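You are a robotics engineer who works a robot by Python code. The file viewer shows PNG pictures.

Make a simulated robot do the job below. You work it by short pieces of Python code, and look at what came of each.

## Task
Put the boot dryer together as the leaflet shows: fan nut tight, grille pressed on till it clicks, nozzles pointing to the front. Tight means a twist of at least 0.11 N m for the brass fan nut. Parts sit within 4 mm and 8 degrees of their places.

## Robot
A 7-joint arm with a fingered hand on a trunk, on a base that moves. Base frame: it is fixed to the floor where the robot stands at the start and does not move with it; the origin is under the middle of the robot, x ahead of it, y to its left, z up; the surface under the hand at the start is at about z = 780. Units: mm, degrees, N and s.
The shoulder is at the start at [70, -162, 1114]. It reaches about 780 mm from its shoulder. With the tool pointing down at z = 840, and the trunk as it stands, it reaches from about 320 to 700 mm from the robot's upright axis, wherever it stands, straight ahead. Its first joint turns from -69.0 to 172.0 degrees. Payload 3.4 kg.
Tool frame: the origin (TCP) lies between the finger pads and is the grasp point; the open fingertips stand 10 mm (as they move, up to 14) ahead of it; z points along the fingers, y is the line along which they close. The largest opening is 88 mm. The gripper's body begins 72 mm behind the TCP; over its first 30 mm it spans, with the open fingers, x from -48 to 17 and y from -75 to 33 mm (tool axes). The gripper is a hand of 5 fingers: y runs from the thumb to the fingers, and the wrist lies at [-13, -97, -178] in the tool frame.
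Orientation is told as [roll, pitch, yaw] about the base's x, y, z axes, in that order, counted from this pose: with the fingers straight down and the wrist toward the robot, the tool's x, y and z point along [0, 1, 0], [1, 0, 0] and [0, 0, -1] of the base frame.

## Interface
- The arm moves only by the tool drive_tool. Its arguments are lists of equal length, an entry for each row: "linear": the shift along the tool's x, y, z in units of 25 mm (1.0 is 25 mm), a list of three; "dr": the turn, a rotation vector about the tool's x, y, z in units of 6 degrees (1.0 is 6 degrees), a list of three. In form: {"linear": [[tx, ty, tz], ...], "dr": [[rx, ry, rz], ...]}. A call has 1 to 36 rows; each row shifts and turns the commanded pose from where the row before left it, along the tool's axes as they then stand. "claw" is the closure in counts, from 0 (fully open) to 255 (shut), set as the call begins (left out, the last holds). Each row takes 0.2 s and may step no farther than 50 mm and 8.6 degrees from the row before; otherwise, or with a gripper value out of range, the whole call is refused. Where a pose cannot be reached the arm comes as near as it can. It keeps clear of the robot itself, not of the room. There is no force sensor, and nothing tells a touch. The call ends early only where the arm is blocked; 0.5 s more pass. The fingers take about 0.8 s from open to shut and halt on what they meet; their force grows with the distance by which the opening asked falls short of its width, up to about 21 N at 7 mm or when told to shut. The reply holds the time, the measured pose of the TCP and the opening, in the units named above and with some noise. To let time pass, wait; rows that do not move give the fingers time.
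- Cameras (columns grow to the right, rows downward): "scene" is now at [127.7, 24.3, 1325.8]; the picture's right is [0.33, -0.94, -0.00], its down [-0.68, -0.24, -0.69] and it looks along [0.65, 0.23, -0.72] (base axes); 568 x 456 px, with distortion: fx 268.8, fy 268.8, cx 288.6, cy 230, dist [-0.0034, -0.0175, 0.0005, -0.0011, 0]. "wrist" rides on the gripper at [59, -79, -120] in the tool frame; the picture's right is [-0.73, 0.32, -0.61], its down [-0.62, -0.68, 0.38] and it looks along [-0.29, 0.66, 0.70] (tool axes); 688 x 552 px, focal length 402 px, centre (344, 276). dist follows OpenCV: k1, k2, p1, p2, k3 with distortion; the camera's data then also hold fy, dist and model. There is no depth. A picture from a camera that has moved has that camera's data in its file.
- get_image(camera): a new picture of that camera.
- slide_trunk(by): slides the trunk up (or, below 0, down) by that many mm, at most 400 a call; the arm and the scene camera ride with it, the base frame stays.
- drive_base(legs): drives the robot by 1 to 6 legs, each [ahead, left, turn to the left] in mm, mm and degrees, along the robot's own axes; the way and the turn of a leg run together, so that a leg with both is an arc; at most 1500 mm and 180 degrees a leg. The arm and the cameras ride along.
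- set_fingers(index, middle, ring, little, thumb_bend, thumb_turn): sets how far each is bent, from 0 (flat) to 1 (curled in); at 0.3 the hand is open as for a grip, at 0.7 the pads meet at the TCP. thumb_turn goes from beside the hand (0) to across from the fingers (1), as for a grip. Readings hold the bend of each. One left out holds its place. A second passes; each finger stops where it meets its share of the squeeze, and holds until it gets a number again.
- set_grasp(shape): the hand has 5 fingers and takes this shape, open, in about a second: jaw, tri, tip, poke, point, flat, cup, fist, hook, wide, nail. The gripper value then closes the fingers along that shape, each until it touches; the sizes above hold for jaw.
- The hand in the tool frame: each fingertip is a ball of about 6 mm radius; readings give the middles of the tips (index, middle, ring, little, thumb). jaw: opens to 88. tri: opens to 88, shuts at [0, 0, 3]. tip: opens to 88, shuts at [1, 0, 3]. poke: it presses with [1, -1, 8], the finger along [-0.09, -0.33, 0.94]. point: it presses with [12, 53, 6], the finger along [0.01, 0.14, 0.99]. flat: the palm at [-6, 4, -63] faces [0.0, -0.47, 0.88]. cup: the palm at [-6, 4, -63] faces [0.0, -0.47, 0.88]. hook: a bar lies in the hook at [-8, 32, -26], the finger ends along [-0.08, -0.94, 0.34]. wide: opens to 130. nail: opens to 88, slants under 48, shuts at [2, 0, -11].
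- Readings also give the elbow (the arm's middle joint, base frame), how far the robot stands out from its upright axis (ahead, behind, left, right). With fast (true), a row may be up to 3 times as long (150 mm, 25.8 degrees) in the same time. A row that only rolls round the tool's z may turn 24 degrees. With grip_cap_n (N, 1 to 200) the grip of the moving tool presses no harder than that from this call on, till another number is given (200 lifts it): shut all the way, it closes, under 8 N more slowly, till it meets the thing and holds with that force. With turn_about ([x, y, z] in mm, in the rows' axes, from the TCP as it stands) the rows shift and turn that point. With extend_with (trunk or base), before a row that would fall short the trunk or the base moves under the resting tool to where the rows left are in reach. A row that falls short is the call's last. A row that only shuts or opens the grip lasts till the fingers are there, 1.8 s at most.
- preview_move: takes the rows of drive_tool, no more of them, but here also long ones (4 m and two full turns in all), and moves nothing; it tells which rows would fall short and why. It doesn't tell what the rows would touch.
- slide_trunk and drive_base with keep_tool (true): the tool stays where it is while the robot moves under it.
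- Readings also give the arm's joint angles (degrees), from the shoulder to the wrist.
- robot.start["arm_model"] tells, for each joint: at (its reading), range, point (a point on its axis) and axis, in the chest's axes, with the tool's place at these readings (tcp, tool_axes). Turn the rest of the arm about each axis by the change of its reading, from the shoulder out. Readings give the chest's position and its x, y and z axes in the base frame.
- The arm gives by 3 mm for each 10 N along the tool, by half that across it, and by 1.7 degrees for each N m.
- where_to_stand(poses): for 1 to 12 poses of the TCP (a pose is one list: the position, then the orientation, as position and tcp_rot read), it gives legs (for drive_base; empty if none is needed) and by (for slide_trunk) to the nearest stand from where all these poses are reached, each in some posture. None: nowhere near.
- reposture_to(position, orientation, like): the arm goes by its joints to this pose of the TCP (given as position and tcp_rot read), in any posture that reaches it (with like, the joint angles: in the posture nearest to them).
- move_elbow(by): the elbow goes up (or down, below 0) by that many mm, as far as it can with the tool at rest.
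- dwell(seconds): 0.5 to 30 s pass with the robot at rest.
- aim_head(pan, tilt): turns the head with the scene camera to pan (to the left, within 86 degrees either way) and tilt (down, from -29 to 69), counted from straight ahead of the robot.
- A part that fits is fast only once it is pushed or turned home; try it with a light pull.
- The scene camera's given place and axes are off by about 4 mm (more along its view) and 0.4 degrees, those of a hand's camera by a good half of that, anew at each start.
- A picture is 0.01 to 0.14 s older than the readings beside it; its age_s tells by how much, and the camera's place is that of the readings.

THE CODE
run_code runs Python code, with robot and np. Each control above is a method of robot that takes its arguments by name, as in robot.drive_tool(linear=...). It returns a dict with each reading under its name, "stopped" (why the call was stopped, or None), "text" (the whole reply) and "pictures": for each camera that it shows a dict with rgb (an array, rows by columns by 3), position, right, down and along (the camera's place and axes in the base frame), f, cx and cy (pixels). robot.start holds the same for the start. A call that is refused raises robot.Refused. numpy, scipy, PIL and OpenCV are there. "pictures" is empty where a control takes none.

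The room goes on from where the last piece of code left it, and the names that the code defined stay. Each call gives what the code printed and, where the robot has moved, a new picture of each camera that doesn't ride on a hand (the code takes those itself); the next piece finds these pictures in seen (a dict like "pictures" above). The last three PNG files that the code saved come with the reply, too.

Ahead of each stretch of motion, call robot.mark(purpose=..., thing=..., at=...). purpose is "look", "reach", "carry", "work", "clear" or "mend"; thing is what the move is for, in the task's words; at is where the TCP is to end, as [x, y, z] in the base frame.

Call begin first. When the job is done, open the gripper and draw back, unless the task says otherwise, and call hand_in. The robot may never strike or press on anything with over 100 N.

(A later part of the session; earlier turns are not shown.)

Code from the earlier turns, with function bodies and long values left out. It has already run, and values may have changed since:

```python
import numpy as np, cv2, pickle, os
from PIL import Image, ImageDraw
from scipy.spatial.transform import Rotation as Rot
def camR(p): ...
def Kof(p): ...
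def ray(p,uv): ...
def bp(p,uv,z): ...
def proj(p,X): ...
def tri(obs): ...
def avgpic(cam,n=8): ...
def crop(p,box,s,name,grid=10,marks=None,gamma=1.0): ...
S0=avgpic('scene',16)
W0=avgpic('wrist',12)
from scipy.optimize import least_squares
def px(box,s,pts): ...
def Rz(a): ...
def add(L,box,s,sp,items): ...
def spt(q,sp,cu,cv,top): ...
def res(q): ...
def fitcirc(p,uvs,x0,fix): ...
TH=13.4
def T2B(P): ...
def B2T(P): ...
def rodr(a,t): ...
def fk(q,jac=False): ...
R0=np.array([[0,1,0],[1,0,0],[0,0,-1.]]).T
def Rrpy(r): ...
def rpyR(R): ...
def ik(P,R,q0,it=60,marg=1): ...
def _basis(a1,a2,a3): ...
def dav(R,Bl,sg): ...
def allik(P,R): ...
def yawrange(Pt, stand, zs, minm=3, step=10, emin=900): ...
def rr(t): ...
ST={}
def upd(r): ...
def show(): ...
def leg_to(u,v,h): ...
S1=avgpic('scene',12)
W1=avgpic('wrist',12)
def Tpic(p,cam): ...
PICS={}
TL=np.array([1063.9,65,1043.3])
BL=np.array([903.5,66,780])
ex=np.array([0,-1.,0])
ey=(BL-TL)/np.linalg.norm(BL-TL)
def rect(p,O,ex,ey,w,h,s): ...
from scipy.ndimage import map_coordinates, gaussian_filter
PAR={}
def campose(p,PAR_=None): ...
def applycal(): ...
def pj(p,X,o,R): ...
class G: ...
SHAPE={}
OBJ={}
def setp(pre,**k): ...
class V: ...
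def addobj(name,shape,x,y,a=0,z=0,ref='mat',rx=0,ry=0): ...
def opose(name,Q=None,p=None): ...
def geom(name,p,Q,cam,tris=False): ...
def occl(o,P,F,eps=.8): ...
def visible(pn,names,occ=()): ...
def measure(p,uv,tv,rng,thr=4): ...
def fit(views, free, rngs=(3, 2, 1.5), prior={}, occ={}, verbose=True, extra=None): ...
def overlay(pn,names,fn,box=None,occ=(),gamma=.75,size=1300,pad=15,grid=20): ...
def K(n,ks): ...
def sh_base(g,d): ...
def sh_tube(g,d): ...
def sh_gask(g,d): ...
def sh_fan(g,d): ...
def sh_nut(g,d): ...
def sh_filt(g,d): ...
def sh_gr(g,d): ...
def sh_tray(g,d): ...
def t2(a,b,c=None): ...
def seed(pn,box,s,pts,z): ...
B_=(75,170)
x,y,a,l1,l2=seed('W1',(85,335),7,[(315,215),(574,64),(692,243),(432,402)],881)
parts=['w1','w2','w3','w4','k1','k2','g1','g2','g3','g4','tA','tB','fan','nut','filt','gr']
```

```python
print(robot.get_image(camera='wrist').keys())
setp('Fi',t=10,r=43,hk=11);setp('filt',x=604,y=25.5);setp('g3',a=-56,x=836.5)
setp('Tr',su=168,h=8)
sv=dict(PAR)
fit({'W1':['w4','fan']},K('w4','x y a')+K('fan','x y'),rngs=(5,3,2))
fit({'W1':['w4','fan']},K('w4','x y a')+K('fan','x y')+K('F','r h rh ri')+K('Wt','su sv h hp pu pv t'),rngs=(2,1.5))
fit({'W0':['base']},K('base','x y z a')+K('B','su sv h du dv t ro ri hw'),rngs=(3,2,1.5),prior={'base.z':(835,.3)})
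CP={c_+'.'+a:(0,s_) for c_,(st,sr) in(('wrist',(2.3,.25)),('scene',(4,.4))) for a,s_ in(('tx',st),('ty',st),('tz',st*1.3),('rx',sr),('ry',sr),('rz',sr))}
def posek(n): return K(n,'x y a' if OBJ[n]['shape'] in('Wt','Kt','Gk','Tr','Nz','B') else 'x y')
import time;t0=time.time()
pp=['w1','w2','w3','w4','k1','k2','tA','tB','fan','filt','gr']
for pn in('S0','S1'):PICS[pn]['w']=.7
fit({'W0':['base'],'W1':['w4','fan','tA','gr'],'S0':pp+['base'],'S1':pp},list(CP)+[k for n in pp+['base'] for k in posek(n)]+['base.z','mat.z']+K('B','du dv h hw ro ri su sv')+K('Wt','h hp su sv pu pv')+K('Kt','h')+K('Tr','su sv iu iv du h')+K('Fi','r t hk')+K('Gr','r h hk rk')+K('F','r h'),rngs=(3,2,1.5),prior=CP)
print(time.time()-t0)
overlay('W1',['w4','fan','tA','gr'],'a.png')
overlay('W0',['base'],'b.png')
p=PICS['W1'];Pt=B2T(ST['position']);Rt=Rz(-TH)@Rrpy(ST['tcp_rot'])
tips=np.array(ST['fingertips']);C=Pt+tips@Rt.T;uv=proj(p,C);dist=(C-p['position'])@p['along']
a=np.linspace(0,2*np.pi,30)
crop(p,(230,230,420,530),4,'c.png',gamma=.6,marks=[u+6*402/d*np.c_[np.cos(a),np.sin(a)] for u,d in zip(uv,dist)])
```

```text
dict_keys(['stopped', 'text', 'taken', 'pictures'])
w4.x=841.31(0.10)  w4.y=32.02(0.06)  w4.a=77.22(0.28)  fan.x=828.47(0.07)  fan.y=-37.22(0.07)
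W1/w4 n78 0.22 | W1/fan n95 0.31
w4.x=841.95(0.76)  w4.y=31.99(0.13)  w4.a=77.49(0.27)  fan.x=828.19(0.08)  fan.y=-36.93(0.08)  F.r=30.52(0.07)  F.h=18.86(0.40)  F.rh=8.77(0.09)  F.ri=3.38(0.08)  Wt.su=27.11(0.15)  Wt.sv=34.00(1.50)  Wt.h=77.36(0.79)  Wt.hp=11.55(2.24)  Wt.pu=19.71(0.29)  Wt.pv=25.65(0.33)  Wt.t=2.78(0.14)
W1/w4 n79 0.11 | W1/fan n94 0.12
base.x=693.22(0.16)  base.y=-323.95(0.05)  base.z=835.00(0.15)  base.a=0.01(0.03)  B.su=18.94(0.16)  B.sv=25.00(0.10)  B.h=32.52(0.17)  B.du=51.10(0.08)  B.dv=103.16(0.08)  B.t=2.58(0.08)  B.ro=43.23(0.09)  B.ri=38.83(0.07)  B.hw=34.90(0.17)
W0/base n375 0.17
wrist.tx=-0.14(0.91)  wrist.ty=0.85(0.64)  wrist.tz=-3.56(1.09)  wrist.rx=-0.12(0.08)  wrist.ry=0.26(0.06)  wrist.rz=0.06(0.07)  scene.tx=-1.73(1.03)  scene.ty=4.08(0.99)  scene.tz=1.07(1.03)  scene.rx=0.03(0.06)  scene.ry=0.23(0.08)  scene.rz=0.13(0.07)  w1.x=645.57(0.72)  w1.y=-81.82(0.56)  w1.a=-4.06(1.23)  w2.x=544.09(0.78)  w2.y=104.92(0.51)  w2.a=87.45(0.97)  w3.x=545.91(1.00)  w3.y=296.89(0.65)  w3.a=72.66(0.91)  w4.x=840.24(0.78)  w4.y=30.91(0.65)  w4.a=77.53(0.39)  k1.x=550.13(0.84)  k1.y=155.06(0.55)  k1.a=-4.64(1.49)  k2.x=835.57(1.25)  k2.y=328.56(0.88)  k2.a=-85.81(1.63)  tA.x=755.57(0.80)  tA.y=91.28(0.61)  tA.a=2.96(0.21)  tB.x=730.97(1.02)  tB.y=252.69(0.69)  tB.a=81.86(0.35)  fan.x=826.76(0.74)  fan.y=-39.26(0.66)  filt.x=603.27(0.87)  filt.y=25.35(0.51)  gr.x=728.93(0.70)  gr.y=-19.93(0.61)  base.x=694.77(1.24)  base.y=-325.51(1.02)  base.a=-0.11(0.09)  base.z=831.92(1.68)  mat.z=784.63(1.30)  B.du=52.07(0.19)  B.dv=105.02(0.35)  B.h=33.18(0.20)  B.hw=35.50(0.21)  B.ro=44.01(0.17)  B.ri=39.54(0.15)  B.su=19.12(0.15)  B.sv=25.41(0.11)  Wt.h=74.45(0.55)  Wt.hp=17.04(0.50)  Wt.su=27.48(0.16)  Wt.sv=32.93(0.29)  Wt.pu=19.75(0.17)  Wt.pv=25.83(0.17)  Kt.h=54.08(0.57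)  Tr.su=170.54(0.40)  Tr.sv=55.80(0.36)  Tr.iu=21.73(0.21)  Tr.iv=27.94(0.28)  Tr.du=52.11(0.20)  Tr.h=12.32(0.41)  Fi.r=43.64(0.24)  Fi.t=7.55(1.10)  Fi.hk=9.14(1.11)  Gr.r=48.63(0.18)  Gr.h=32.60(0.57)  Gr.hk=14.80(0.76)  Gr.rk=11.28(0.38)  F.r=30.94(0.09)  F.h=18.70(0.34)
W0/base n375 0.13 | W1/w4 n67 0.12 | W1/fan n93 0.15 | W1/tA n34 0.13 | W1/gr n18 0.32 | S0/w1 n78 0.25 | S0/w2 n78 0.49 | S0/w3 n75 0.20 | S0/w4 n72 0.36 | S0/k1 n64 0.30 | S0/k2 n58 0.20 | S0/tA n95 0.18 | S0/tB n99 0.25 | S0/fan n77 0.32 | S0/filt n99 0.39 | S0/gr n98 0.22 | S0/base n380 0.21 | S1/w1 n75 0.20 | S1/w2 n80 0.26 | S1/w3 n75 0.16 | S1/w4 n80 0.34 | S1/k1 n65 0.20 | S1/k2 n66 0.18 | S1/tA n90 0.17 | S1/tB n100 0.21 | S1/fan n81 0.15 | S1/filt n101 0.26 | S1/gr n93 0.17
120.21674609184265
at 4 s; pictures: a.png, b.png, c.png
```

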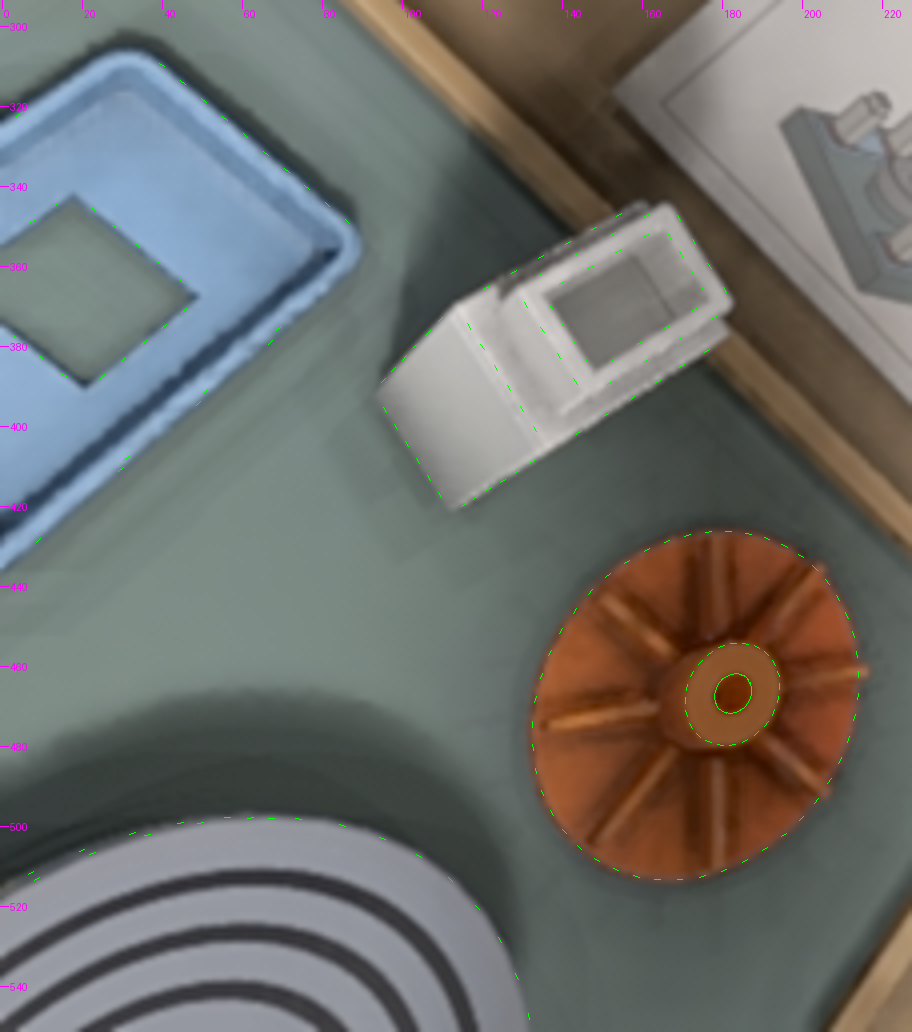

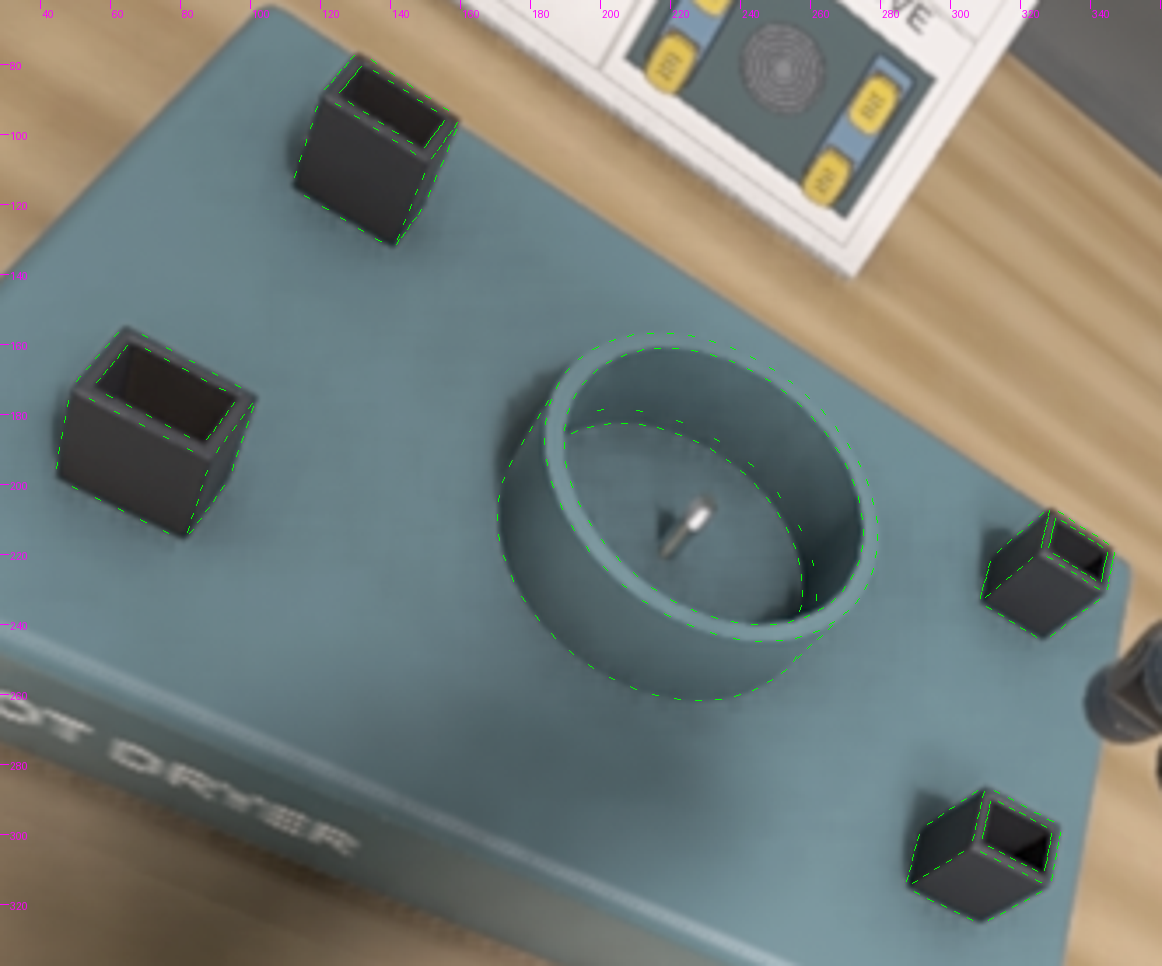

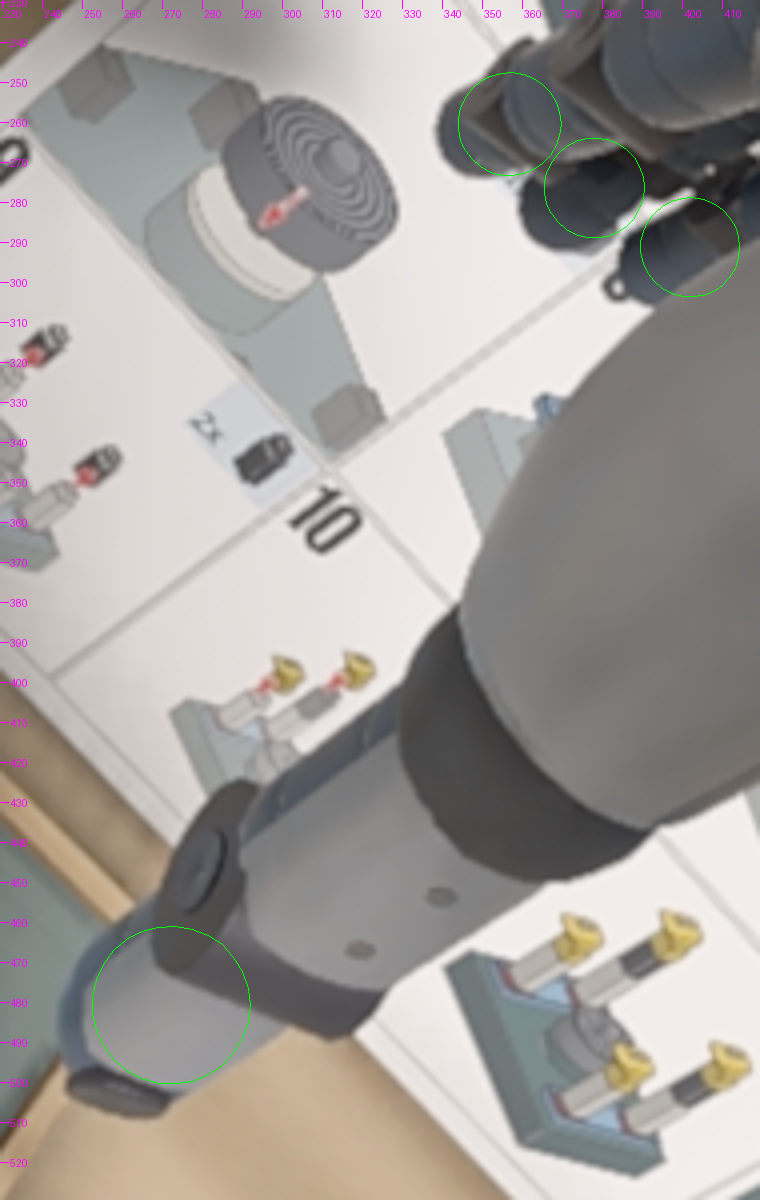

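```python
p=PICS['W1'];fc=np.array([PAR['fan.x'],PAR['fan.y']])
for P in[(925,888),(845,703),(662,648),(455,757),(358,983),(441,1188),(662,1232),(853,1105)]:
    uv=px((85,335),7,P)[0]
    print([ (h,round(float(np.linalg.norm(bp(p,uv,PAR['mat.z']+h)[:2]-fc)),1)) for h in(6,8,10,12)],np.degrees(np.arctan2(*(bp(p,uv,PAR['mat.z']+9)[:2]-fc)[::-1])).round(1))
# faster fit: block-wise Jacobian
def deps(pn,n):
    s={PICS[pn]['cam']};k=n
    s.add(OBJ[n]['shape'])
    while k in OBJ: s.add(k);k=OBJ[k]['ref']
    s.add(k);return s
def fit(views,free,rngs=(3,2,1.5),prior={},occ={},verbose=1,its=4):
    free=list(dict.fromkeys(free));x00=np.array([PAR[k] for k in free]);pre=[k.split('.')[0] for k in free]
    for rng in rngs:
        M=[]
        for pn,names in views.items():
            for n,(i,uv,tv) in visible(pn,names,occ.get(pn,())).items():
                if len(i)==0:continue
                ok,m,nv,w=measure(PICS[pn],uv,tv,rng)
                if ok.any():M.append((pn,n,i[ok],m[ok],nv[ok],w[ok]*PICS[pn].get('w',1)))
        def r1(b,Q):
            pn,n,i,m,nv,w=b;o,R=campose(PICS[pn],Q)
            return ((pj(PICS[pn],geom(n,PICS[pn],Q,o)[i],o,R)-m)*nv).sum(1)
        Rr=[];Jj=[]
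        for b in M:
            r=r1(b,PAR);J=np.zeros((len(r),len(free)));D=deps(b[0],b[1])
            for j,k in enumerate(free):
                if pre[j] in D:
                    v=PAR[k];PAR[k]=v+.02;J[:,j]=(r1(b,PAR)-r)/.02;PAR[k]=v
            Rr.append(r);Jj.append(J)
        r0=np.concatenate(Rr);J=np.vstack(Jj);w0=np.concatenate([b[5] for b in M]);x=np.array([PAR[k] for k in free])
        pw=np.array([1/prior[k][1]**2 if k in prior else 1e-3 for k in free]);pm=np.array([prior[k][0] if k in prior else x00[j] for j,k in enumerate(free)])
        d=np.zeros(len(free))
        for it in range(12):
            r=r0+J@d;W=w0**2/(1+(r/(rng*(1 if it<2 else .25)))**2)
            H=J.T@(J*W[:,None])+np.diag(pw);d=-np.linalg.solve(H,J.T@(W*r0)+pw*(x-pm))
        PAR.update(zip(free,map(float,x+d)))
    sd=np.sqrt(np.diag(np.linalg.inv(H)))*.5
    if verbose:
        print('  '.join('%s=%.2f(%.2f)'%(k,PAR[k],e) for k,e in zip(free,sd)))
        print(' | '.join('%s/%s n%d %.2f'%(b[0],b[1],len(b[2]),np.median(np.abs(r1(b,PAR)))) for b in M))
    applycal()
# tool pose bookkeeping
HE=[]
def readpose(): return B2T(ST['position']),Rz(-TH)@Rrpy(ST['tcp_rot'])
def he_add(p,P,R):
    o,Rc=p['raw'];HE.append((R.T@(o-P),R.T@Rc))
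he_add(PICS['W0'],B2T(robot.start['position']),Rz(-TH)@Rrpy(robot.start['tcp_rot']));he_add(PICS['W1'],*readpose())
def he():
    t=np.mean([h[0] for h in HE]+[np.array([59,-79,-120.])]*3,0);R=Rot.from_matrix([h[1] for h in HE]).mean().as_matrix();return t,R
def toolof(p):
    t,Rh=he();o,Rc=p['raw'];R=Rc@Rh.T;return o-R@t,R
def retool():
    for p in PICS.values():
        if p['cam']=='wrist':p['tool']=toolof(p)
retool();print(HE,PICS['W1']['tool'])
CMD=[PICS['W1']['tool'][0].copy(),PICS['W1']['tool'][1].copy()]
def RY(y): return (Rz(y)@R0) if np.isscalar(y) else (Rrpy(y) if np.shape(y)==(3,) else y)
def mkpath(wps,v=46,acc=16,blend=40,w=8.2,vend=None,start=None):
    P0,Ra=start or CMD;Ps=[np.array(P0,float)];Rs=[Ra]
    for P,y in wps: Ps.append(np.array(P,float));Rs.append(Rs[-1] if y is None else RY(y))
    # dense samples (pos + rotvec chain)
    D=[];seglen=[]
    for i in range(len(Ps)-1):
        rv=Rot.from_matrix(Rs[i].T@Rs[i+1]).as_rotvec();seglen.append(max(np.linalg.norm(Ps[i+1]-Ps[i]),np.degrees(np.linalg.norm(rv))*v/w,1e-3));D.append(rv)
    cum=np.r_[0,np.cumsum(seglen)]
    def lin(s):
        i=min(max(np.searchsorted(cum,s)-1,0),len(D)-1);f=(s-cum[i])/seglen[i]
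        return Ps[i]+(Ps[i+1]-Ps[i])*f,Rs[i]@Rot.from_rotvec(D[i]*f).as_matrix()
    def at(s):
        P,R=lin(s)
        for i in range(1,len(Ps)-1):
            b=min(blend,seglen[i-1]*.5,seglen[i]*.5)
            if abs(s-cum[i])<b:
                f=(s-cum[i]+b)/(2*b);P=(1-f)**2*lin(cum[i]-b)[0]+2*f*(1-f)*Ps[i]+f*f*lin(cum[i]+b)[0]
        return P,R
    L=cum[-1];n=1
    while True:
        k=np.arange(n);st=np.minimum(np.minimum((k+.7)*acc,(n-k-.4)*(vend or acc)),v)
        if st.sum()>=L:break
        n+=1
    return [at(s) for s in np.cumsum(st)*L/st.sum()]
def rows(poses,start=None):
    P,R=start or CMD;li=[];dr=[]
    for P2,R2 in poses:
        li.append([round(float(x),5) for x in R.T@(P2-P)/25]);dr.append([round(float(x),5) for x in np.degrees(Rot.from_matrix(R.T@R2).as_rotvec())/6]);P,R=P2,R2
    return li,dr
def pv(wps,**k):
    li,dr=rows(mkpath(wps,**k));r=robot.preview_move(linear=li[:36],dr=dr[:36]);print(len(li),'rows:',r['text']);return r
def claw_for(o): return int(round(np.clip(255*(1-o/88),0,255)))
def run(poses,**kw):
    li,dr=rows(poses);assert len(li)<=36,len(li)
    r=upd(robot.drive_tool(linear=li,dr=dr,**kw));CMD[0],CMD[1]=poses[-1][0].copy(),poses[-1][1].copy();return r
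def go(wps,claw=None,cap=None,check=True,**k):
    ps=mkpath(wps,**k);kw={}
    if claw is not None:kw['claw']=int(claw)
    if cap is not None:kw['grip_cap_n']=cap
    return run(ps,**kw)
def grip(claw,cap=None):
    kw={'claw':int(claw)}
    if cap is not None:kw['grip_cap_n']=cap
    return run([(CMD[0].copy(),CMD[1].copy())],**kw)
def snap(name,n=6,scene=False):
    p=Tpic(avgpic('wrist',n),'wrist');PICS[name]=p;he_add(p,*readpose());retool();p['tips']=np.array(ST['fingertips']);applycal()
    P,R=p['tool'];print(name,'tcp',P,'rpy',rpyR(R),'err',P-CMD[0],np.degrees(Rot.from_matrix(R@CMD[1].T).as_rotvec()),'open',ST['opening'],'q',ST['joint angles'])
    if scene: PICS[name+'s']=Tpic(avgpic('scene',n),'scene');PICS[name+'s']['w']=.7;applycal()
    return p
def mark(purpose,thing,P): robot.mark(purpose=purpose,thing=thing,at=[round(float(x),1) for x in T2B(P)])
def xy(n): return opose(n)[1]
def full(pn,fn,s=2,gamma=.7): crop(PICS[pn],(0,0)+PICS[pn]['rgb'].shape[1::-1],s,fn,grid=50,gamma=gamma)
pv([(xy('fan')+[0,0,70],0),(xy('fan')+[0,0,20],0),(xy('fan')+[0,0,130],0),([695,-325,930],-40),([695,-325,850],-40)])
```

```text
[(6, 31.4), (8, 30.6), (10, 29.8), (12, 29.0)] -44.3
[(6, 31.1), (8, 30.5), (10, 29.9), (12, 29.3)] 1.1
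[(6, 30.0), (8, 29.8), (10, 29.7), (12, 29.5)] 45.4
[(6, 29.6), (8, 29.9), (10, 30.1), (12, 30.4)] 92.0
[(6, 29.8), (8, 30.2), (10, 30.7), (12, 31.1)] 136.1
[(6, 29.8), (8, 30.1), (10, 30.4), (12, 30.6)] 179.5
[(6, 29.8), (8, 29.6), (10, 29.4), (12, 29.3)] -133.5
[(6, 30.9), (8, 30.3), (10, 29.7), (12, 29.1)] -89.2
[(array([  60.32,  -77.51, -120.36]), array([[-0.72, -0.62, -0.29],
       [ 0.32, -0.68,  0.66],
       [-0.61,  0.38,  0.69]])), (array([  58.56,  -78.29, -119.2 ]), array([[-0.73, -0.62, -0.29],
       [ 0.33, -0.68,  0.66],
       [-0.61,  0.38,  0.7 ]]))] (array([ 839.64,   -4.94, 1023.71]), array([[-0.19,  0.98, -0.  ],
       [ 0.98,  0.19,  0.  ],
       [ 0.  , -0.  , -1.  ]]))
19 rows: every row is in reach
fingertips at the last pose, as now bent (base frame): [[796.0, -172.0, 849.0], [791.0, -185.0, 848.0], [785.0, -197.0, 852.0], [777.0, -208.0, 868.0], [705.0, -132.0, 850.0]]
at 4 s; pictures: scene
```

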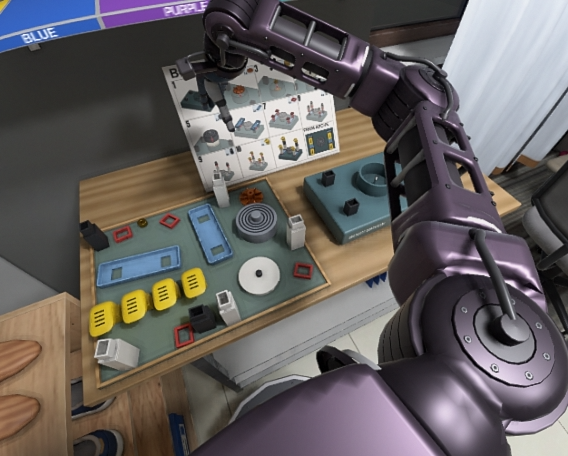

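```python
G_=xy('fan')+[0,0,19]
mark('reach','fan',G_)
upd(robot.set_grasp(shape='tri'));print(ST['fingertips'],ST['bend'])
r=go([(G_+[0,0,40],0)],claw=claw_for(36));print(r['text']);print(r['pictures'].keys())
snap('W2',scene=True)
full('W2','a.png')
```

```text
[[6.2, 48.3, 2.0], [-7.1, 49.7, 3.2], [-20.8, -6.9, -41.6], [-31.2, -7.0, -47.6], [0.4, -50.5, 0.7]] [0.31, 0.3, 0.92, 0.93, 0.3, 0.97]
time: 7.2
position: [812.3, 152.2, 844.9]
tcp_rot: [0.1, 0.2, 13.7]
opening: 34.9
shape: tri
bend: [0.54, 0.54, 0.95, 0.96, 0.54, 1.0]
fingertips: [[6.1, 24.1, 2.9], [-7.1, 23.6, 4.1], [-21.2, -5.8, -46.0], [-31.1, -6.7, -51.6], [-0.1, -24.4, 2.6]]
joint angles: [76.6, 56.0, -89.4, 98.8, -132.8, 61.8, -114.5]
elbow: [599.5, -105.3, 1071.2]
joints allow a turn about the tool's z of: [90.0, -30.0]
trunk travel left (down, up): [-600.0, 340.0]
robot x, y, heading: [196.2, 149.7, 24.7]
stands out: [617.0, 261.0, 261.0, 469.0]
chest position: [194.9, 147.6, 1115.1]
chest axes: [[0.9095, 0.4158, -0.0008], [-0.4158, 0.9095, 0.002], [0.0015, -0.0015, 1.0]]
head pan, tilt: [-36.1, 53.9]
dict_keys([])
W2 tcp [824.43 -39.38 844.94] rpy [0.09 0.25 0.3 ] err [-2.33 -0.12  1.31] [0.09 0.25 0.3 ] open 34.9 q [76.6, 56.0, -89.4, 98.8, -132.8, 61.8, -114.5]
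at 7 s; pictures: scene, a.png
```

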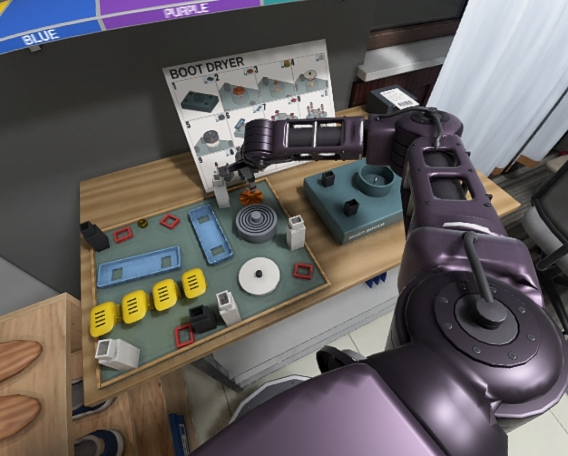

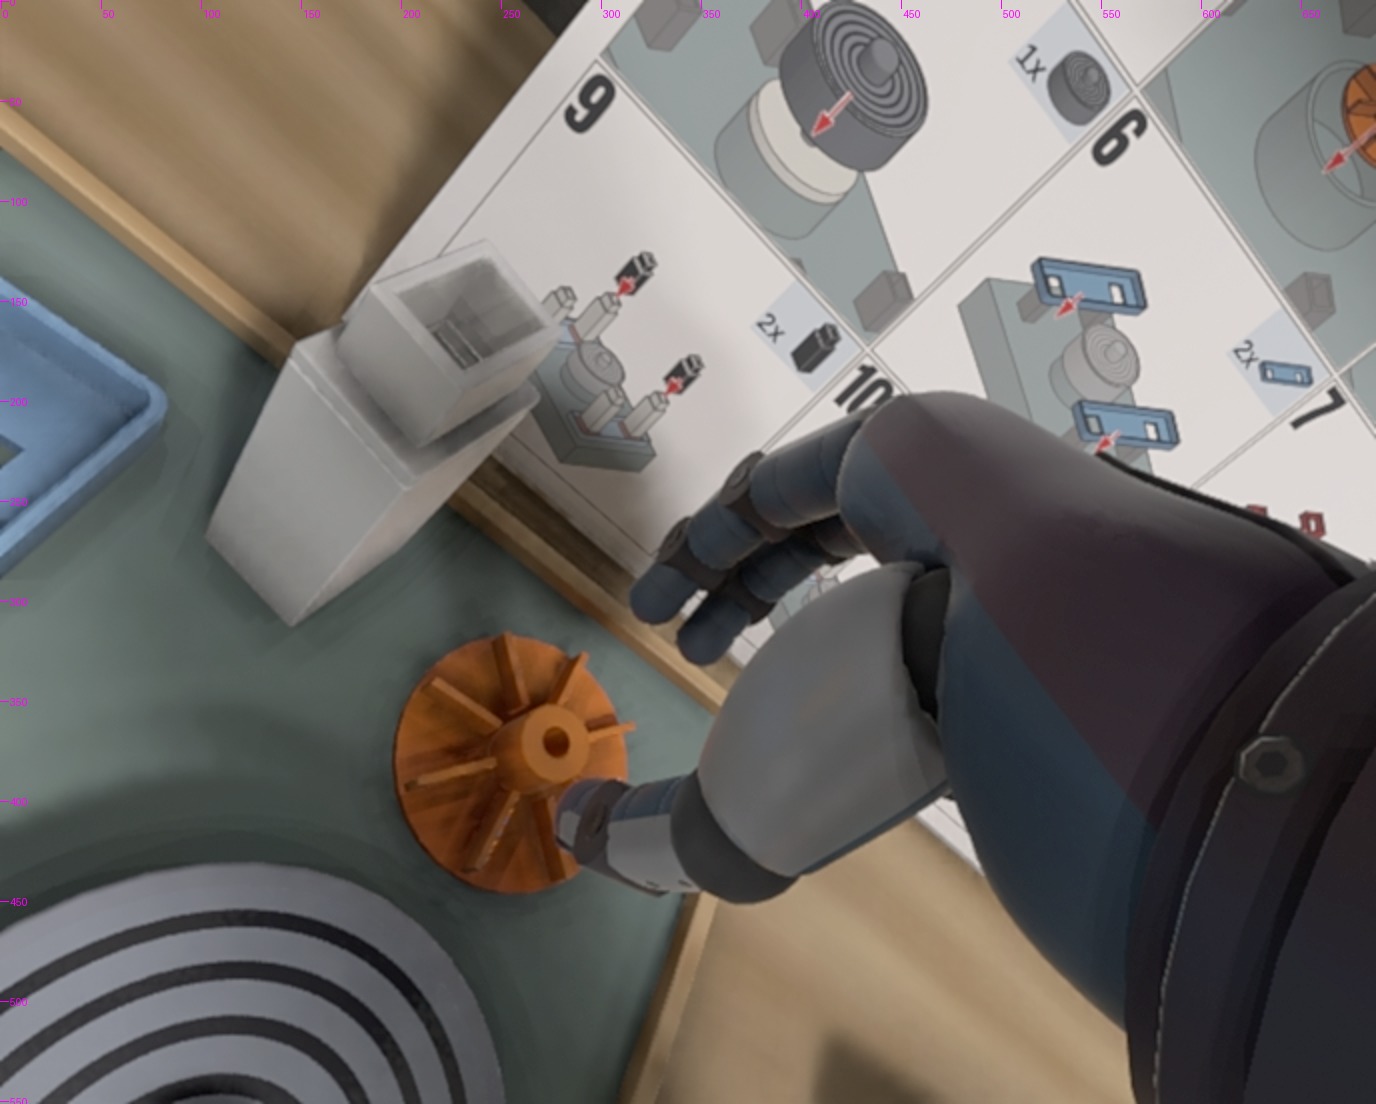

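```python
def sync(pn): CMD[0],CMD[1]=PICS[pn]['tool'][0].copy(),PICS[pn]['tool'][1].copy()
def handmask(pn,extra=None):
    p=PICS[pn];m=np.zeros(p['rgb'].shape[:2],np.uint8)
    cv2.fillPoly(m,[np.array([(412,235),(430,198),(470,190),(560,220),(688,275),(688,552),(560,552),(560,515),(500,470),(465,402),(400,442),(345,400),(350,360),(375,315),(420,282)])],1)
    P,R=p['tool'];o,Rc=campose(p)
    bases=[(12,22,-62),(-7,24,-62),(-25,20,-62),(-40,15,-62),(5,-35,-45)]
    for k,(t,b) in enumerate(zip(p['tips'],bases)):
        t=np.array(t);b=np.array(b,float);mid=(t+b)/2+(np.array([0,9,0]) if k<4 else np.array([0,-6,0]))
        for f in np.linspace(0,1,14):
            X=P+R@((1-f)**2*t+2*f*(1-f)*mid+f*f*b);uv=pj(p,X,o,Rc);d=((X-o)@Rc)[2]
            cv2.circle(m,(int(uv[0]),int(uv[1])),int(((8.5 if k<4 else 9)+3*f)*402/d),1,-1)
    if extra is not None:
        for e in extra: cv2.fillPoly(m,[np.array(e,np.int32)],1)
    p['mask']=m>0
handmask('W2')
sync('W2')
setp('Wt',hp=16,h=75)
SCN={'S0':pp+['base'],'S1':pp}
ALLP=[k for n in pp+['base'] for k in posek(n)]+['base.z','mat.z']
DIMS=K('B','du dv h hw ro ri su sv')+K('Wt','h hp su sv pu pv t')+K('Kt','h')+K('Tr','su sv iu iv du h')+K('Fi','r t hk')+K('Gr','r h hk rk')+K('F','r h rh ri')
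WV={'W0':['base'],'W1':['w4','fan','tA','gr'],'W2':['w4','fan','tA','gr']}
t0=time.time()
fit({**SCN,**WV},list(CP)+ALLP+DIMS,rngs=(4,3,2,1.5,1.5),prior=CP)
print(time.time()-t0)
overlay('W2',WV['W2'],'a.png')
def tipshow(pn,fn,box=(230,230,420,470)):
    p=PICS[pn];Pt,Rt=p['tool'];C=Pt+p['tips']@Rt.T;uv=proj(p,C);dist=(C-p['position'])@p['along'];a=np.linspace(0,2*np.pi,30)
    crop(p,box,5,fn,gamma=.6,marks=[u+6*402/d*np.c_[np.cos(a),np.sin(a)] for u,d in zip(uv,dist)])
tipshow('W2','b.png')
im=PICS['W2']['rgb'].copy();im[PICS['W2']['mask']]//=3;Image.fromarray(im).save('c.png')
```

```text
wrist.tx=-0.67(0.86)  wrist.ty=-1.87(0.52)  wrist.tz=-1.12(0.87)  wrist.rx=-0.41(0.06)  wrist.ry=0.02(0.05)  wrist.rz=-0.04(0.05)  scene.tx=-1.27(0.90)  scene.ty=3.79(0.91)  scene.tz=1.95(1.01)  scene.rx=-0.17(0.06)  scene.ry=0.11(0.07)  scene.rz=-0.06(0.06)  w1.x=646.26(0.56)  w1.y=-81.19(0.53)  w1.a=-3.58(1.30)  w2.x=543.99(0.61)  w2.y=105.80(0.46)  w2.a=87.30(0.95)  w3.x=545.16(0.80)  w3.y=298.56(0.55)  w3.a=73.42(0.94)  w4.x=841.75(0.52)  w4.y=32.60(0.58)  w4.a=77.79(0.20)  k1.x=550.16(0.69)  k1.y=156.28(0.49)  k1.a=-4.48(1.54)  k2.x=835.91(1.05)  k2.y=331.61(0.81)  k2.a=-85.52(1.64)  tA.x=756.36(0.54)  tA.y=93.06(0.55)  tA.a=3.26(0.19)  tB.x=731.51(0.79)  tB.y=254.74(0.62)  tB.a=81.97(0.36)  fan.x=827.89(0.50)  fan.y=-38.34(0.60)  filt.x=600.24(0.89)  filt.y=26.47(0.47)  gr.x=729.88(0.47)  gr.y=-18.73(0.56)  base.x=696.21(0.91)  base.y=-324.42(0.84)  base.a=-0.17(0.08)  base.z=829.26(1.50)  mat.z=779.95(1.11)  B.du=51.82(0.16)  B.dv=104.98(0.31)  B.h=33.36(0.19)  B.hw=35.79(0.20)  B.ro=43.91(0.15)  B.ri=39.41(0.13)  B.su=19.12(0.14)  B.sv=25.42(0.11)  Wt.h=76.11(0.24)  Wt.hp=16.99(0.19)  Wt.su=27.24(0.09)  Wt.sv=33.74(0.22)  Wt.pu=20.04(0.14)  Wt.pv=26.01(0.14)  Wt.t=2.96(0.07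)  Kt.h=54.49(0.58)  Tr.su=171.25(0.39)  Tr.sv=55.94(0.26)  Tr.iu=21.88(0.21)  Tr.iv=28.08(0.26)  Tr.du=52.38(0.20)  Tr.h=13.66(0.33)  Fi.r=43.59(0.22)  Fi.t=13.50(1.26)  Fi.hk=9.86(1.01)  Gr.r=48.67(0.14)  Gr.h=33.20(0.43)  Gr.hk=15.04(0.74)  Gr.rk=11.28(0.40)  F.r=31.22(0.06)  F.h=19.33(0.15)  F.rh=8.97(0.06)  F.ri=3.53(0.05)
S0/w1 n78 0.28 | S0/w2 n77 0.41 | S0/w3 n75 0.24 | S0/w4 n73 0.40 | S0/k1 n65 0.24 | S0/k2 n58 0.24 | S0/tA n98 0.19 | S0/tB n89 0.24 | S0/fan n78 0.26 | S0/filt n97 0.17 | S0/gr n99 0.21 | S0/base n381 0.27 | S1/w1 n74 0.23 | S1/w2 n79 0.19 | S1/w3 n76 0.25 | S1/w4 n76 0.40 | S1/k1 n63 0.18 | S1/k2 n66 0.15 | S1/tA n90 0.14 | S1/tB n98 0.22 | S1/fan n81 0.22 | S1/filt n98 0.13 | S1/gr n93 0.13 | W0/base n375 0.16 | W1/w4 n61 0.25 | W1/fan n94 0.11 | W1/tA n34 0.17 | W1/gr n18 0.23 | W2/w4 n69 0.17 | W2/fan n85 0.12 | W2/tA n10 0.26 | W2/gr n15 0.14
6.34420371055603
at 7 s; pictures: a.png, b.png, c.png
```

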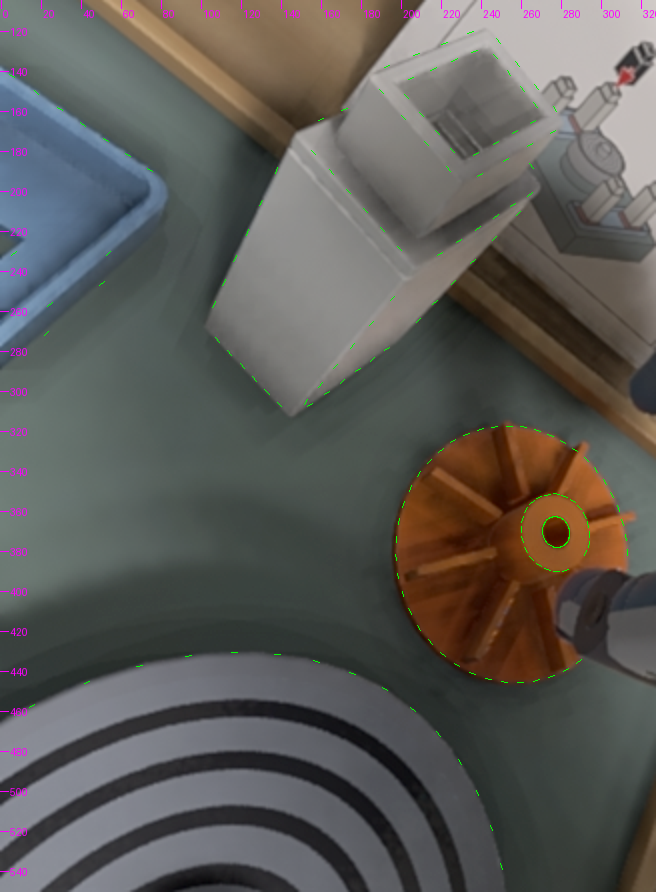

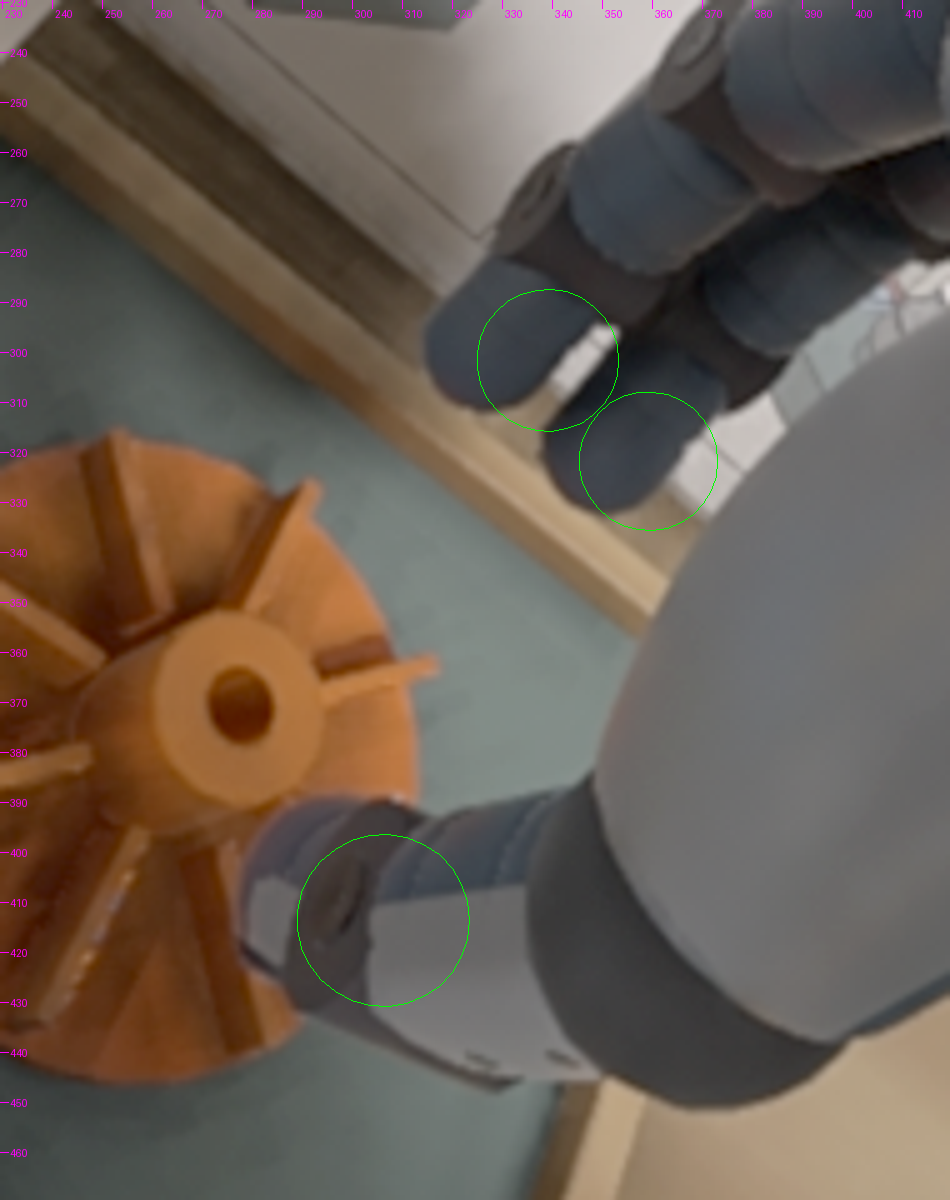

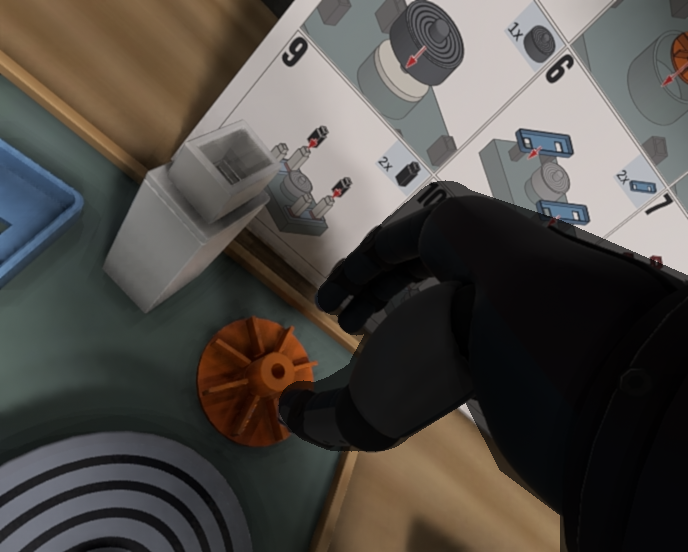

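```python
def dummytips(pn,tips): PICS[pn]['tips']=np.array(tips);handmask(pn)
dummytips('W0',robot.start['fingertips']);dummytips('W1',robot.start['fingertips'])
LF={'u0':903.5,'sl':31.3,'ya':0.}
def lframe(L):
    s=np.radians(L['sl']);R=Rz(L['ya']);ex=R@np.array([0,-1.,0]);ey=R@np.array([-np.sin(s),0,-np.cos(s)])
    return np.array([L['u0'],66,780.])-ey*308,ex,ey
def rectm(p,O,ex,ey,w,h,s):
    im=rect(p,O,ex,ey,w,h,s);q=dict(p);m=np.ones(p['rgb'].shape[:2],'f4')
    if 'mask' in p:m[p['mask']]=0
    m[:3]=0;m[-3:]=0;m[:,:3]=0;m[:,-3:]=0
    q['rgb']=m;return im,rect(q,O,ex,ey,w,h,s)>.99
def hp(im,b):
    g=np.log(cv2.cvtColor(im,cv2.COLOR_RGB2GRAY).astype('f4')+20);return cv2.GaussianBlur(g,(0,0),b)-cv2.GaussianBlur(g,(0,0),b*4)
def match(pa,pb,frame,w,h,s=2,b=1.5,half=20,srch=14,thr=.85):
    O,ex,ey=frame;A,ma=rectm(PICS[pa],O,ex,ey,w,h,s);Bm,mb=rectm(PICS[pb],O,ex,ey,w,h,s);A=hp(A,b);Bm=hp(Bm,b)
    m=cv2.erode((ma&mb).astype(np.uint8),np.ones((2*half+9,)*2));e=half+srch+2;m[:e]=0;m[-e:]=0;m[:,:e]=0;m[:,-e:]=0
    c=cv2.goodFeaturesToTrack(A,120,.03,half,mask=m,blockSize=15);out=[]
    if c is None:return out
    for x,y in c.reshape(-1,2).astype(int):
        r=cv2.matchTemplate(Bm[y-half-srch:y+half+srch+1,x-half-srch:x+half+srch+1],A[y-half:y+half+1,x-half:x+half+1],cv2.TM_CCOEFF_NORMED)
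        j,i=np.unravel_index(r.argmax(),r.shape)
        if r.max()<thr or min(i,j)<1 or max(i,j)>2*srch-1:continue
        g=np.array([r[j,i+1]-r[j,i-1],r[j+1,i]-r[j-1,i]])/2;hxy=(r[j+1,i+1]+r[j-1,i-1]-r[j+1,i-1]-r[j-1,i+1])/4
        H=np.array([[r[j,i+1]+r[j,i-1]-2*r[j,i],hxy],[hxy,r[j+1,i]+r[j-1,i]-2*r[j,i]]]);d=-np.linalg.solve(H,g)
        if np.abs(d).max()>1:continue
        xa=O+x/s*ex+y/s*ey;xb=O+(x+i-srch+d[0])/s*ex+(y+j-srch+d[1])/s*ey
        out.append((proj(PICS[pa],xa)[0],proj(PICS[pb],xb)[0]))
    return out
def rayQ(p,uv,Q):
    n=cv2.undistortPoints(np.array(uv,float).reshape(-1,1,2),Kof(p),np.array(p.get('dist',np.zeros(5)),float)).reshape(-1,2)
    o,R=campose(p,Q);return o,np.c_[n,np.ones(len(n))]@R.T
def leafres(MM,Q,L):
    O,ex,ey=lframe(L);nn=np.cross(ex,ey);r=[]
    for (pa,pb),m in MM.items():
        X=[]
        for pn,uv in((pa,m[:,0]),(pb,m[:,1])):
            o,d=rayQ(PICS[pn],uv,Q);X.append(o+d*(((O-o)@nn)/(d@nn))[:,None])
        sg=.15 if PICS[pa]['cam']==PICS[pb]['cam']=='wrist' else .6
        r.append(np.c_[(X[0]-X[1])@ex,(X[0]-X[1])@ey].ravel()/sg)
    return r
def leafcal(pairs):
    MM={}
    for pa,pb in pairs:
        ww=PICS[pa]['cam']==PICS[pb]['cam']=='wrist'
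        m=match(pa,pb,lframe(LF),425,308,b=1.8 if ww else 4.5,half=20 if ww else 30,srch=16)
        if len(m)>2:MM[(pa,pb)]=np.array(m)
    ks=list(CP)
    def rs(x):
        Q=dict(PAR);Q.update(zip(ks,x));L=dict(zip(LF,x[12:]))
        return np.r_[np.concatenate(leafres(MM,Q,L)),[x[i]/CP[k][1] for i,k in enumerate(ks)]]
    x0=np.array([PAR[k] for k in ks]+list(LF.values()));s=least_squares(rs,x0,loss='soft_l1',f_scale=1.5)
    sd=np.sqrt(np.diag(np.linalg.inv(s.jac.T@s.jac)))
    PAR.update(zip(ks,map(float,s.x)));LF.update(zip(list(LF),s.x[12:]));applycal()
    print('  '.join('%s=%.2f(%.2f)'%z for z in zip(ks+list(LF),s.x,sd)))
    print([(k,len(r)//2,round(float(np.median(np.abs(r))),2)) for k,r in zip(MM,leafres(MM,PAR,LF))]);return MM
keep=dict(PAR)
pairs=[('W1','W2'),('W1','W0'),('W2','W0'),('W1','S0'),('W2','S0'),('W0','S0'),('W1','W2s'),('W2','W2s'),('W0','S1'),('S0','W2s')]
for it in range(3):MM=leafcal(pairs)
tipshow('W2','b.png')
```

```text
wrist.tx=-1.43(1.67)  wrist.ty=-1.37(0.91)  wrist.tz=-1.12(1.51)  wrist.rx=-0.37(0.03)  wrist.ry=0.01(0.05)  wrist.rz=-0.04(0.03)  scene.tx=-0.83(1.19)  scene.ty=8.15(1.69)  scene.tz=2.96(1.91)  scene.rx=0.09(0.06)  scene.ry=0.06(0.06)  scene.rz=0.13(0.05)  u0=901.70(1.36)  sl=30.42(0.12)  ya=-1.04(0.05)
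[(('W1', 'W2'), 17, 0.89), (('W1', 'W0'), 14, 0.46), (('W1', 'S0'), 27, 0.29), (('W2', 'S0'), 14, 0.5), (('W0', 'S0'), 14, 0.4), (('W1', 'W2s'), 11, 0.31), (('W2', 'W2s'), 8, 0.41), (('W0', 'S1'), 15, 0.35), (('S0', 'W2s'), 60, 0.31)]
wrist.tx=-1.94(1.74)  wrist.ty=-0.55(0.92)  wrist.tz=-1.22(1.57)  wrist.rx=-0.33(0.03)  wrist.ry=-0.06(0.05)  wrist.rz=-0.03(0.03)  scene.tx=-0.60(1.19)  scene.ty=9.20(1.74)  scene.tz=4.12(1.98)  scene.rx=0.12(0.06)  scene.ry=0.04(0.06)  scene.rz=0.12(0.04)  u0=900.91(1.40)  sl=30.54(0.11)  ya=-1.08(0.05)
[(('W1', 'W2'), 15, 0.51), (('W1', 'W0'), 18, 0.28), (('W1', 'S0'), 29, 0.35), (('W2', 'S0'), 12, 0.5), (('W0', 'S0'), 15, 0.41), (('W1', 'W2s'), 11, 0.38), (('W2', 'W2s'), 6, 0.57), (('W0', 'S1'), 15, 0.23), (('S0', 'W2s'), 57, 0.3)]
wrist.tx=-1.85(1.73)  wrist.ty=-0.55(0.92)  wrist.tz=-1.35(1.56)  wrist.rx=-0.34(0.03)  wrist.ry=-0.06(0.05)  wrist.rz=-0.02(0.03)  scene.tx=-0.37(1.19)  scene.ty=9.14(1.73)  scene.tz=3.96(1.97)  scene.rx=0.12(0.06)  scene.ry=0.03(0.06)  scene.rz=0.12(0.04)  u0=900.79(1.39)  sl=30.54(0.11)  ya=-1.09(0.05)
[(('W1', 'W2'), 15, 0.55), (('W1', 'W0'), 16, 0.27), (('W1', 'S0'), 28, 0.31), (('W2', 'S0'), 12, 0.5), (('W0', 'S0'), 16, 0.42), (('W1', 'W2s'), 11, 0.38), (('W2', 'W2s'), 6, 0.58), (('W0', 'S1'), 16, 0.22), (('S0', 'W2s'), 57, 0.29)]
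at 7 s; pictures: b.png
```

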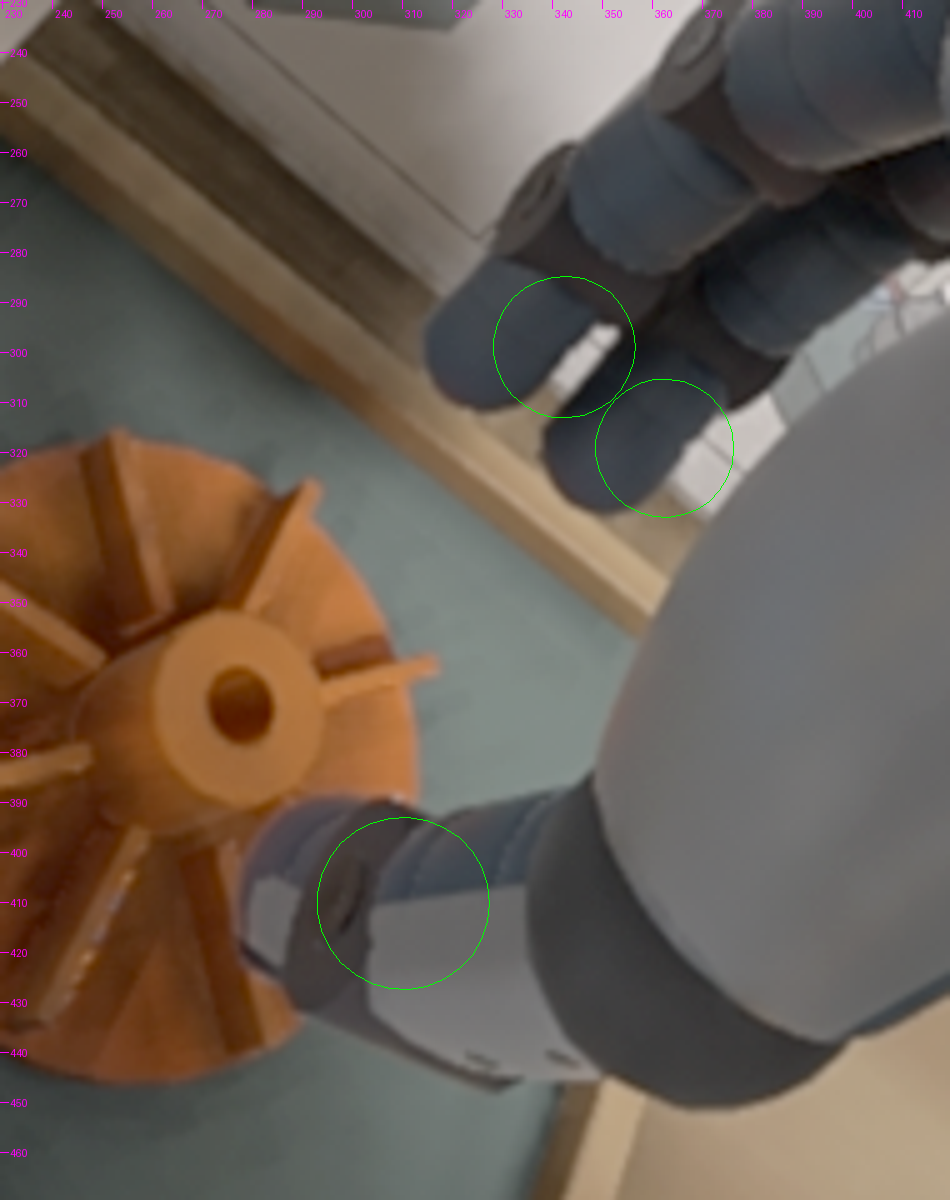

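```python
def tipscene(ps,pw,fn,s=14,hw=(40,36)):
    p=PICS[ps];Pt,Rt=PICS[pw]['tool'];C=Pt+PICS[pw]['tips']@Rt.T;uv=proj(p,C);dist=(C-p['position'])@p['along'];a=np.linspace(0,2*np.pi,30)
    c=uv[[0,4]].mean(0).astype(int)
    crop(p,(c[0]-hw[0],c[1]-hw[1],c[0]+hw[0],c[1]+hw[1]),s,fn,gamma=.6,grid=5,marks=[u+6*269/d*np.c_[np.cos(a),np.sin(a)] for u,d in zip(uv,dist)]);print(uv)
tipscene('S0','W0','a.png');tipscene('S1','W1','b.png');tipscene('W2s','W2','c.png')
```

```text
[[503.19 182.32]
 [510.9  183.56]
 [519.92 183.62]
 [534.14 178.78]
 [518.46 217.17]]
[[205.1  102.21]
 [210.97 100.03]
 [216.53  96.44]
 [221.68  87.04]
 [230.48 123.24]]
[[243.25 175.32]
 [248.3  174.27]
 [255.68 164.01]
 [259.54 161.15]
 [252.36 186.79]]
at 7 s; pictures: a.png, b.png, c.png
```

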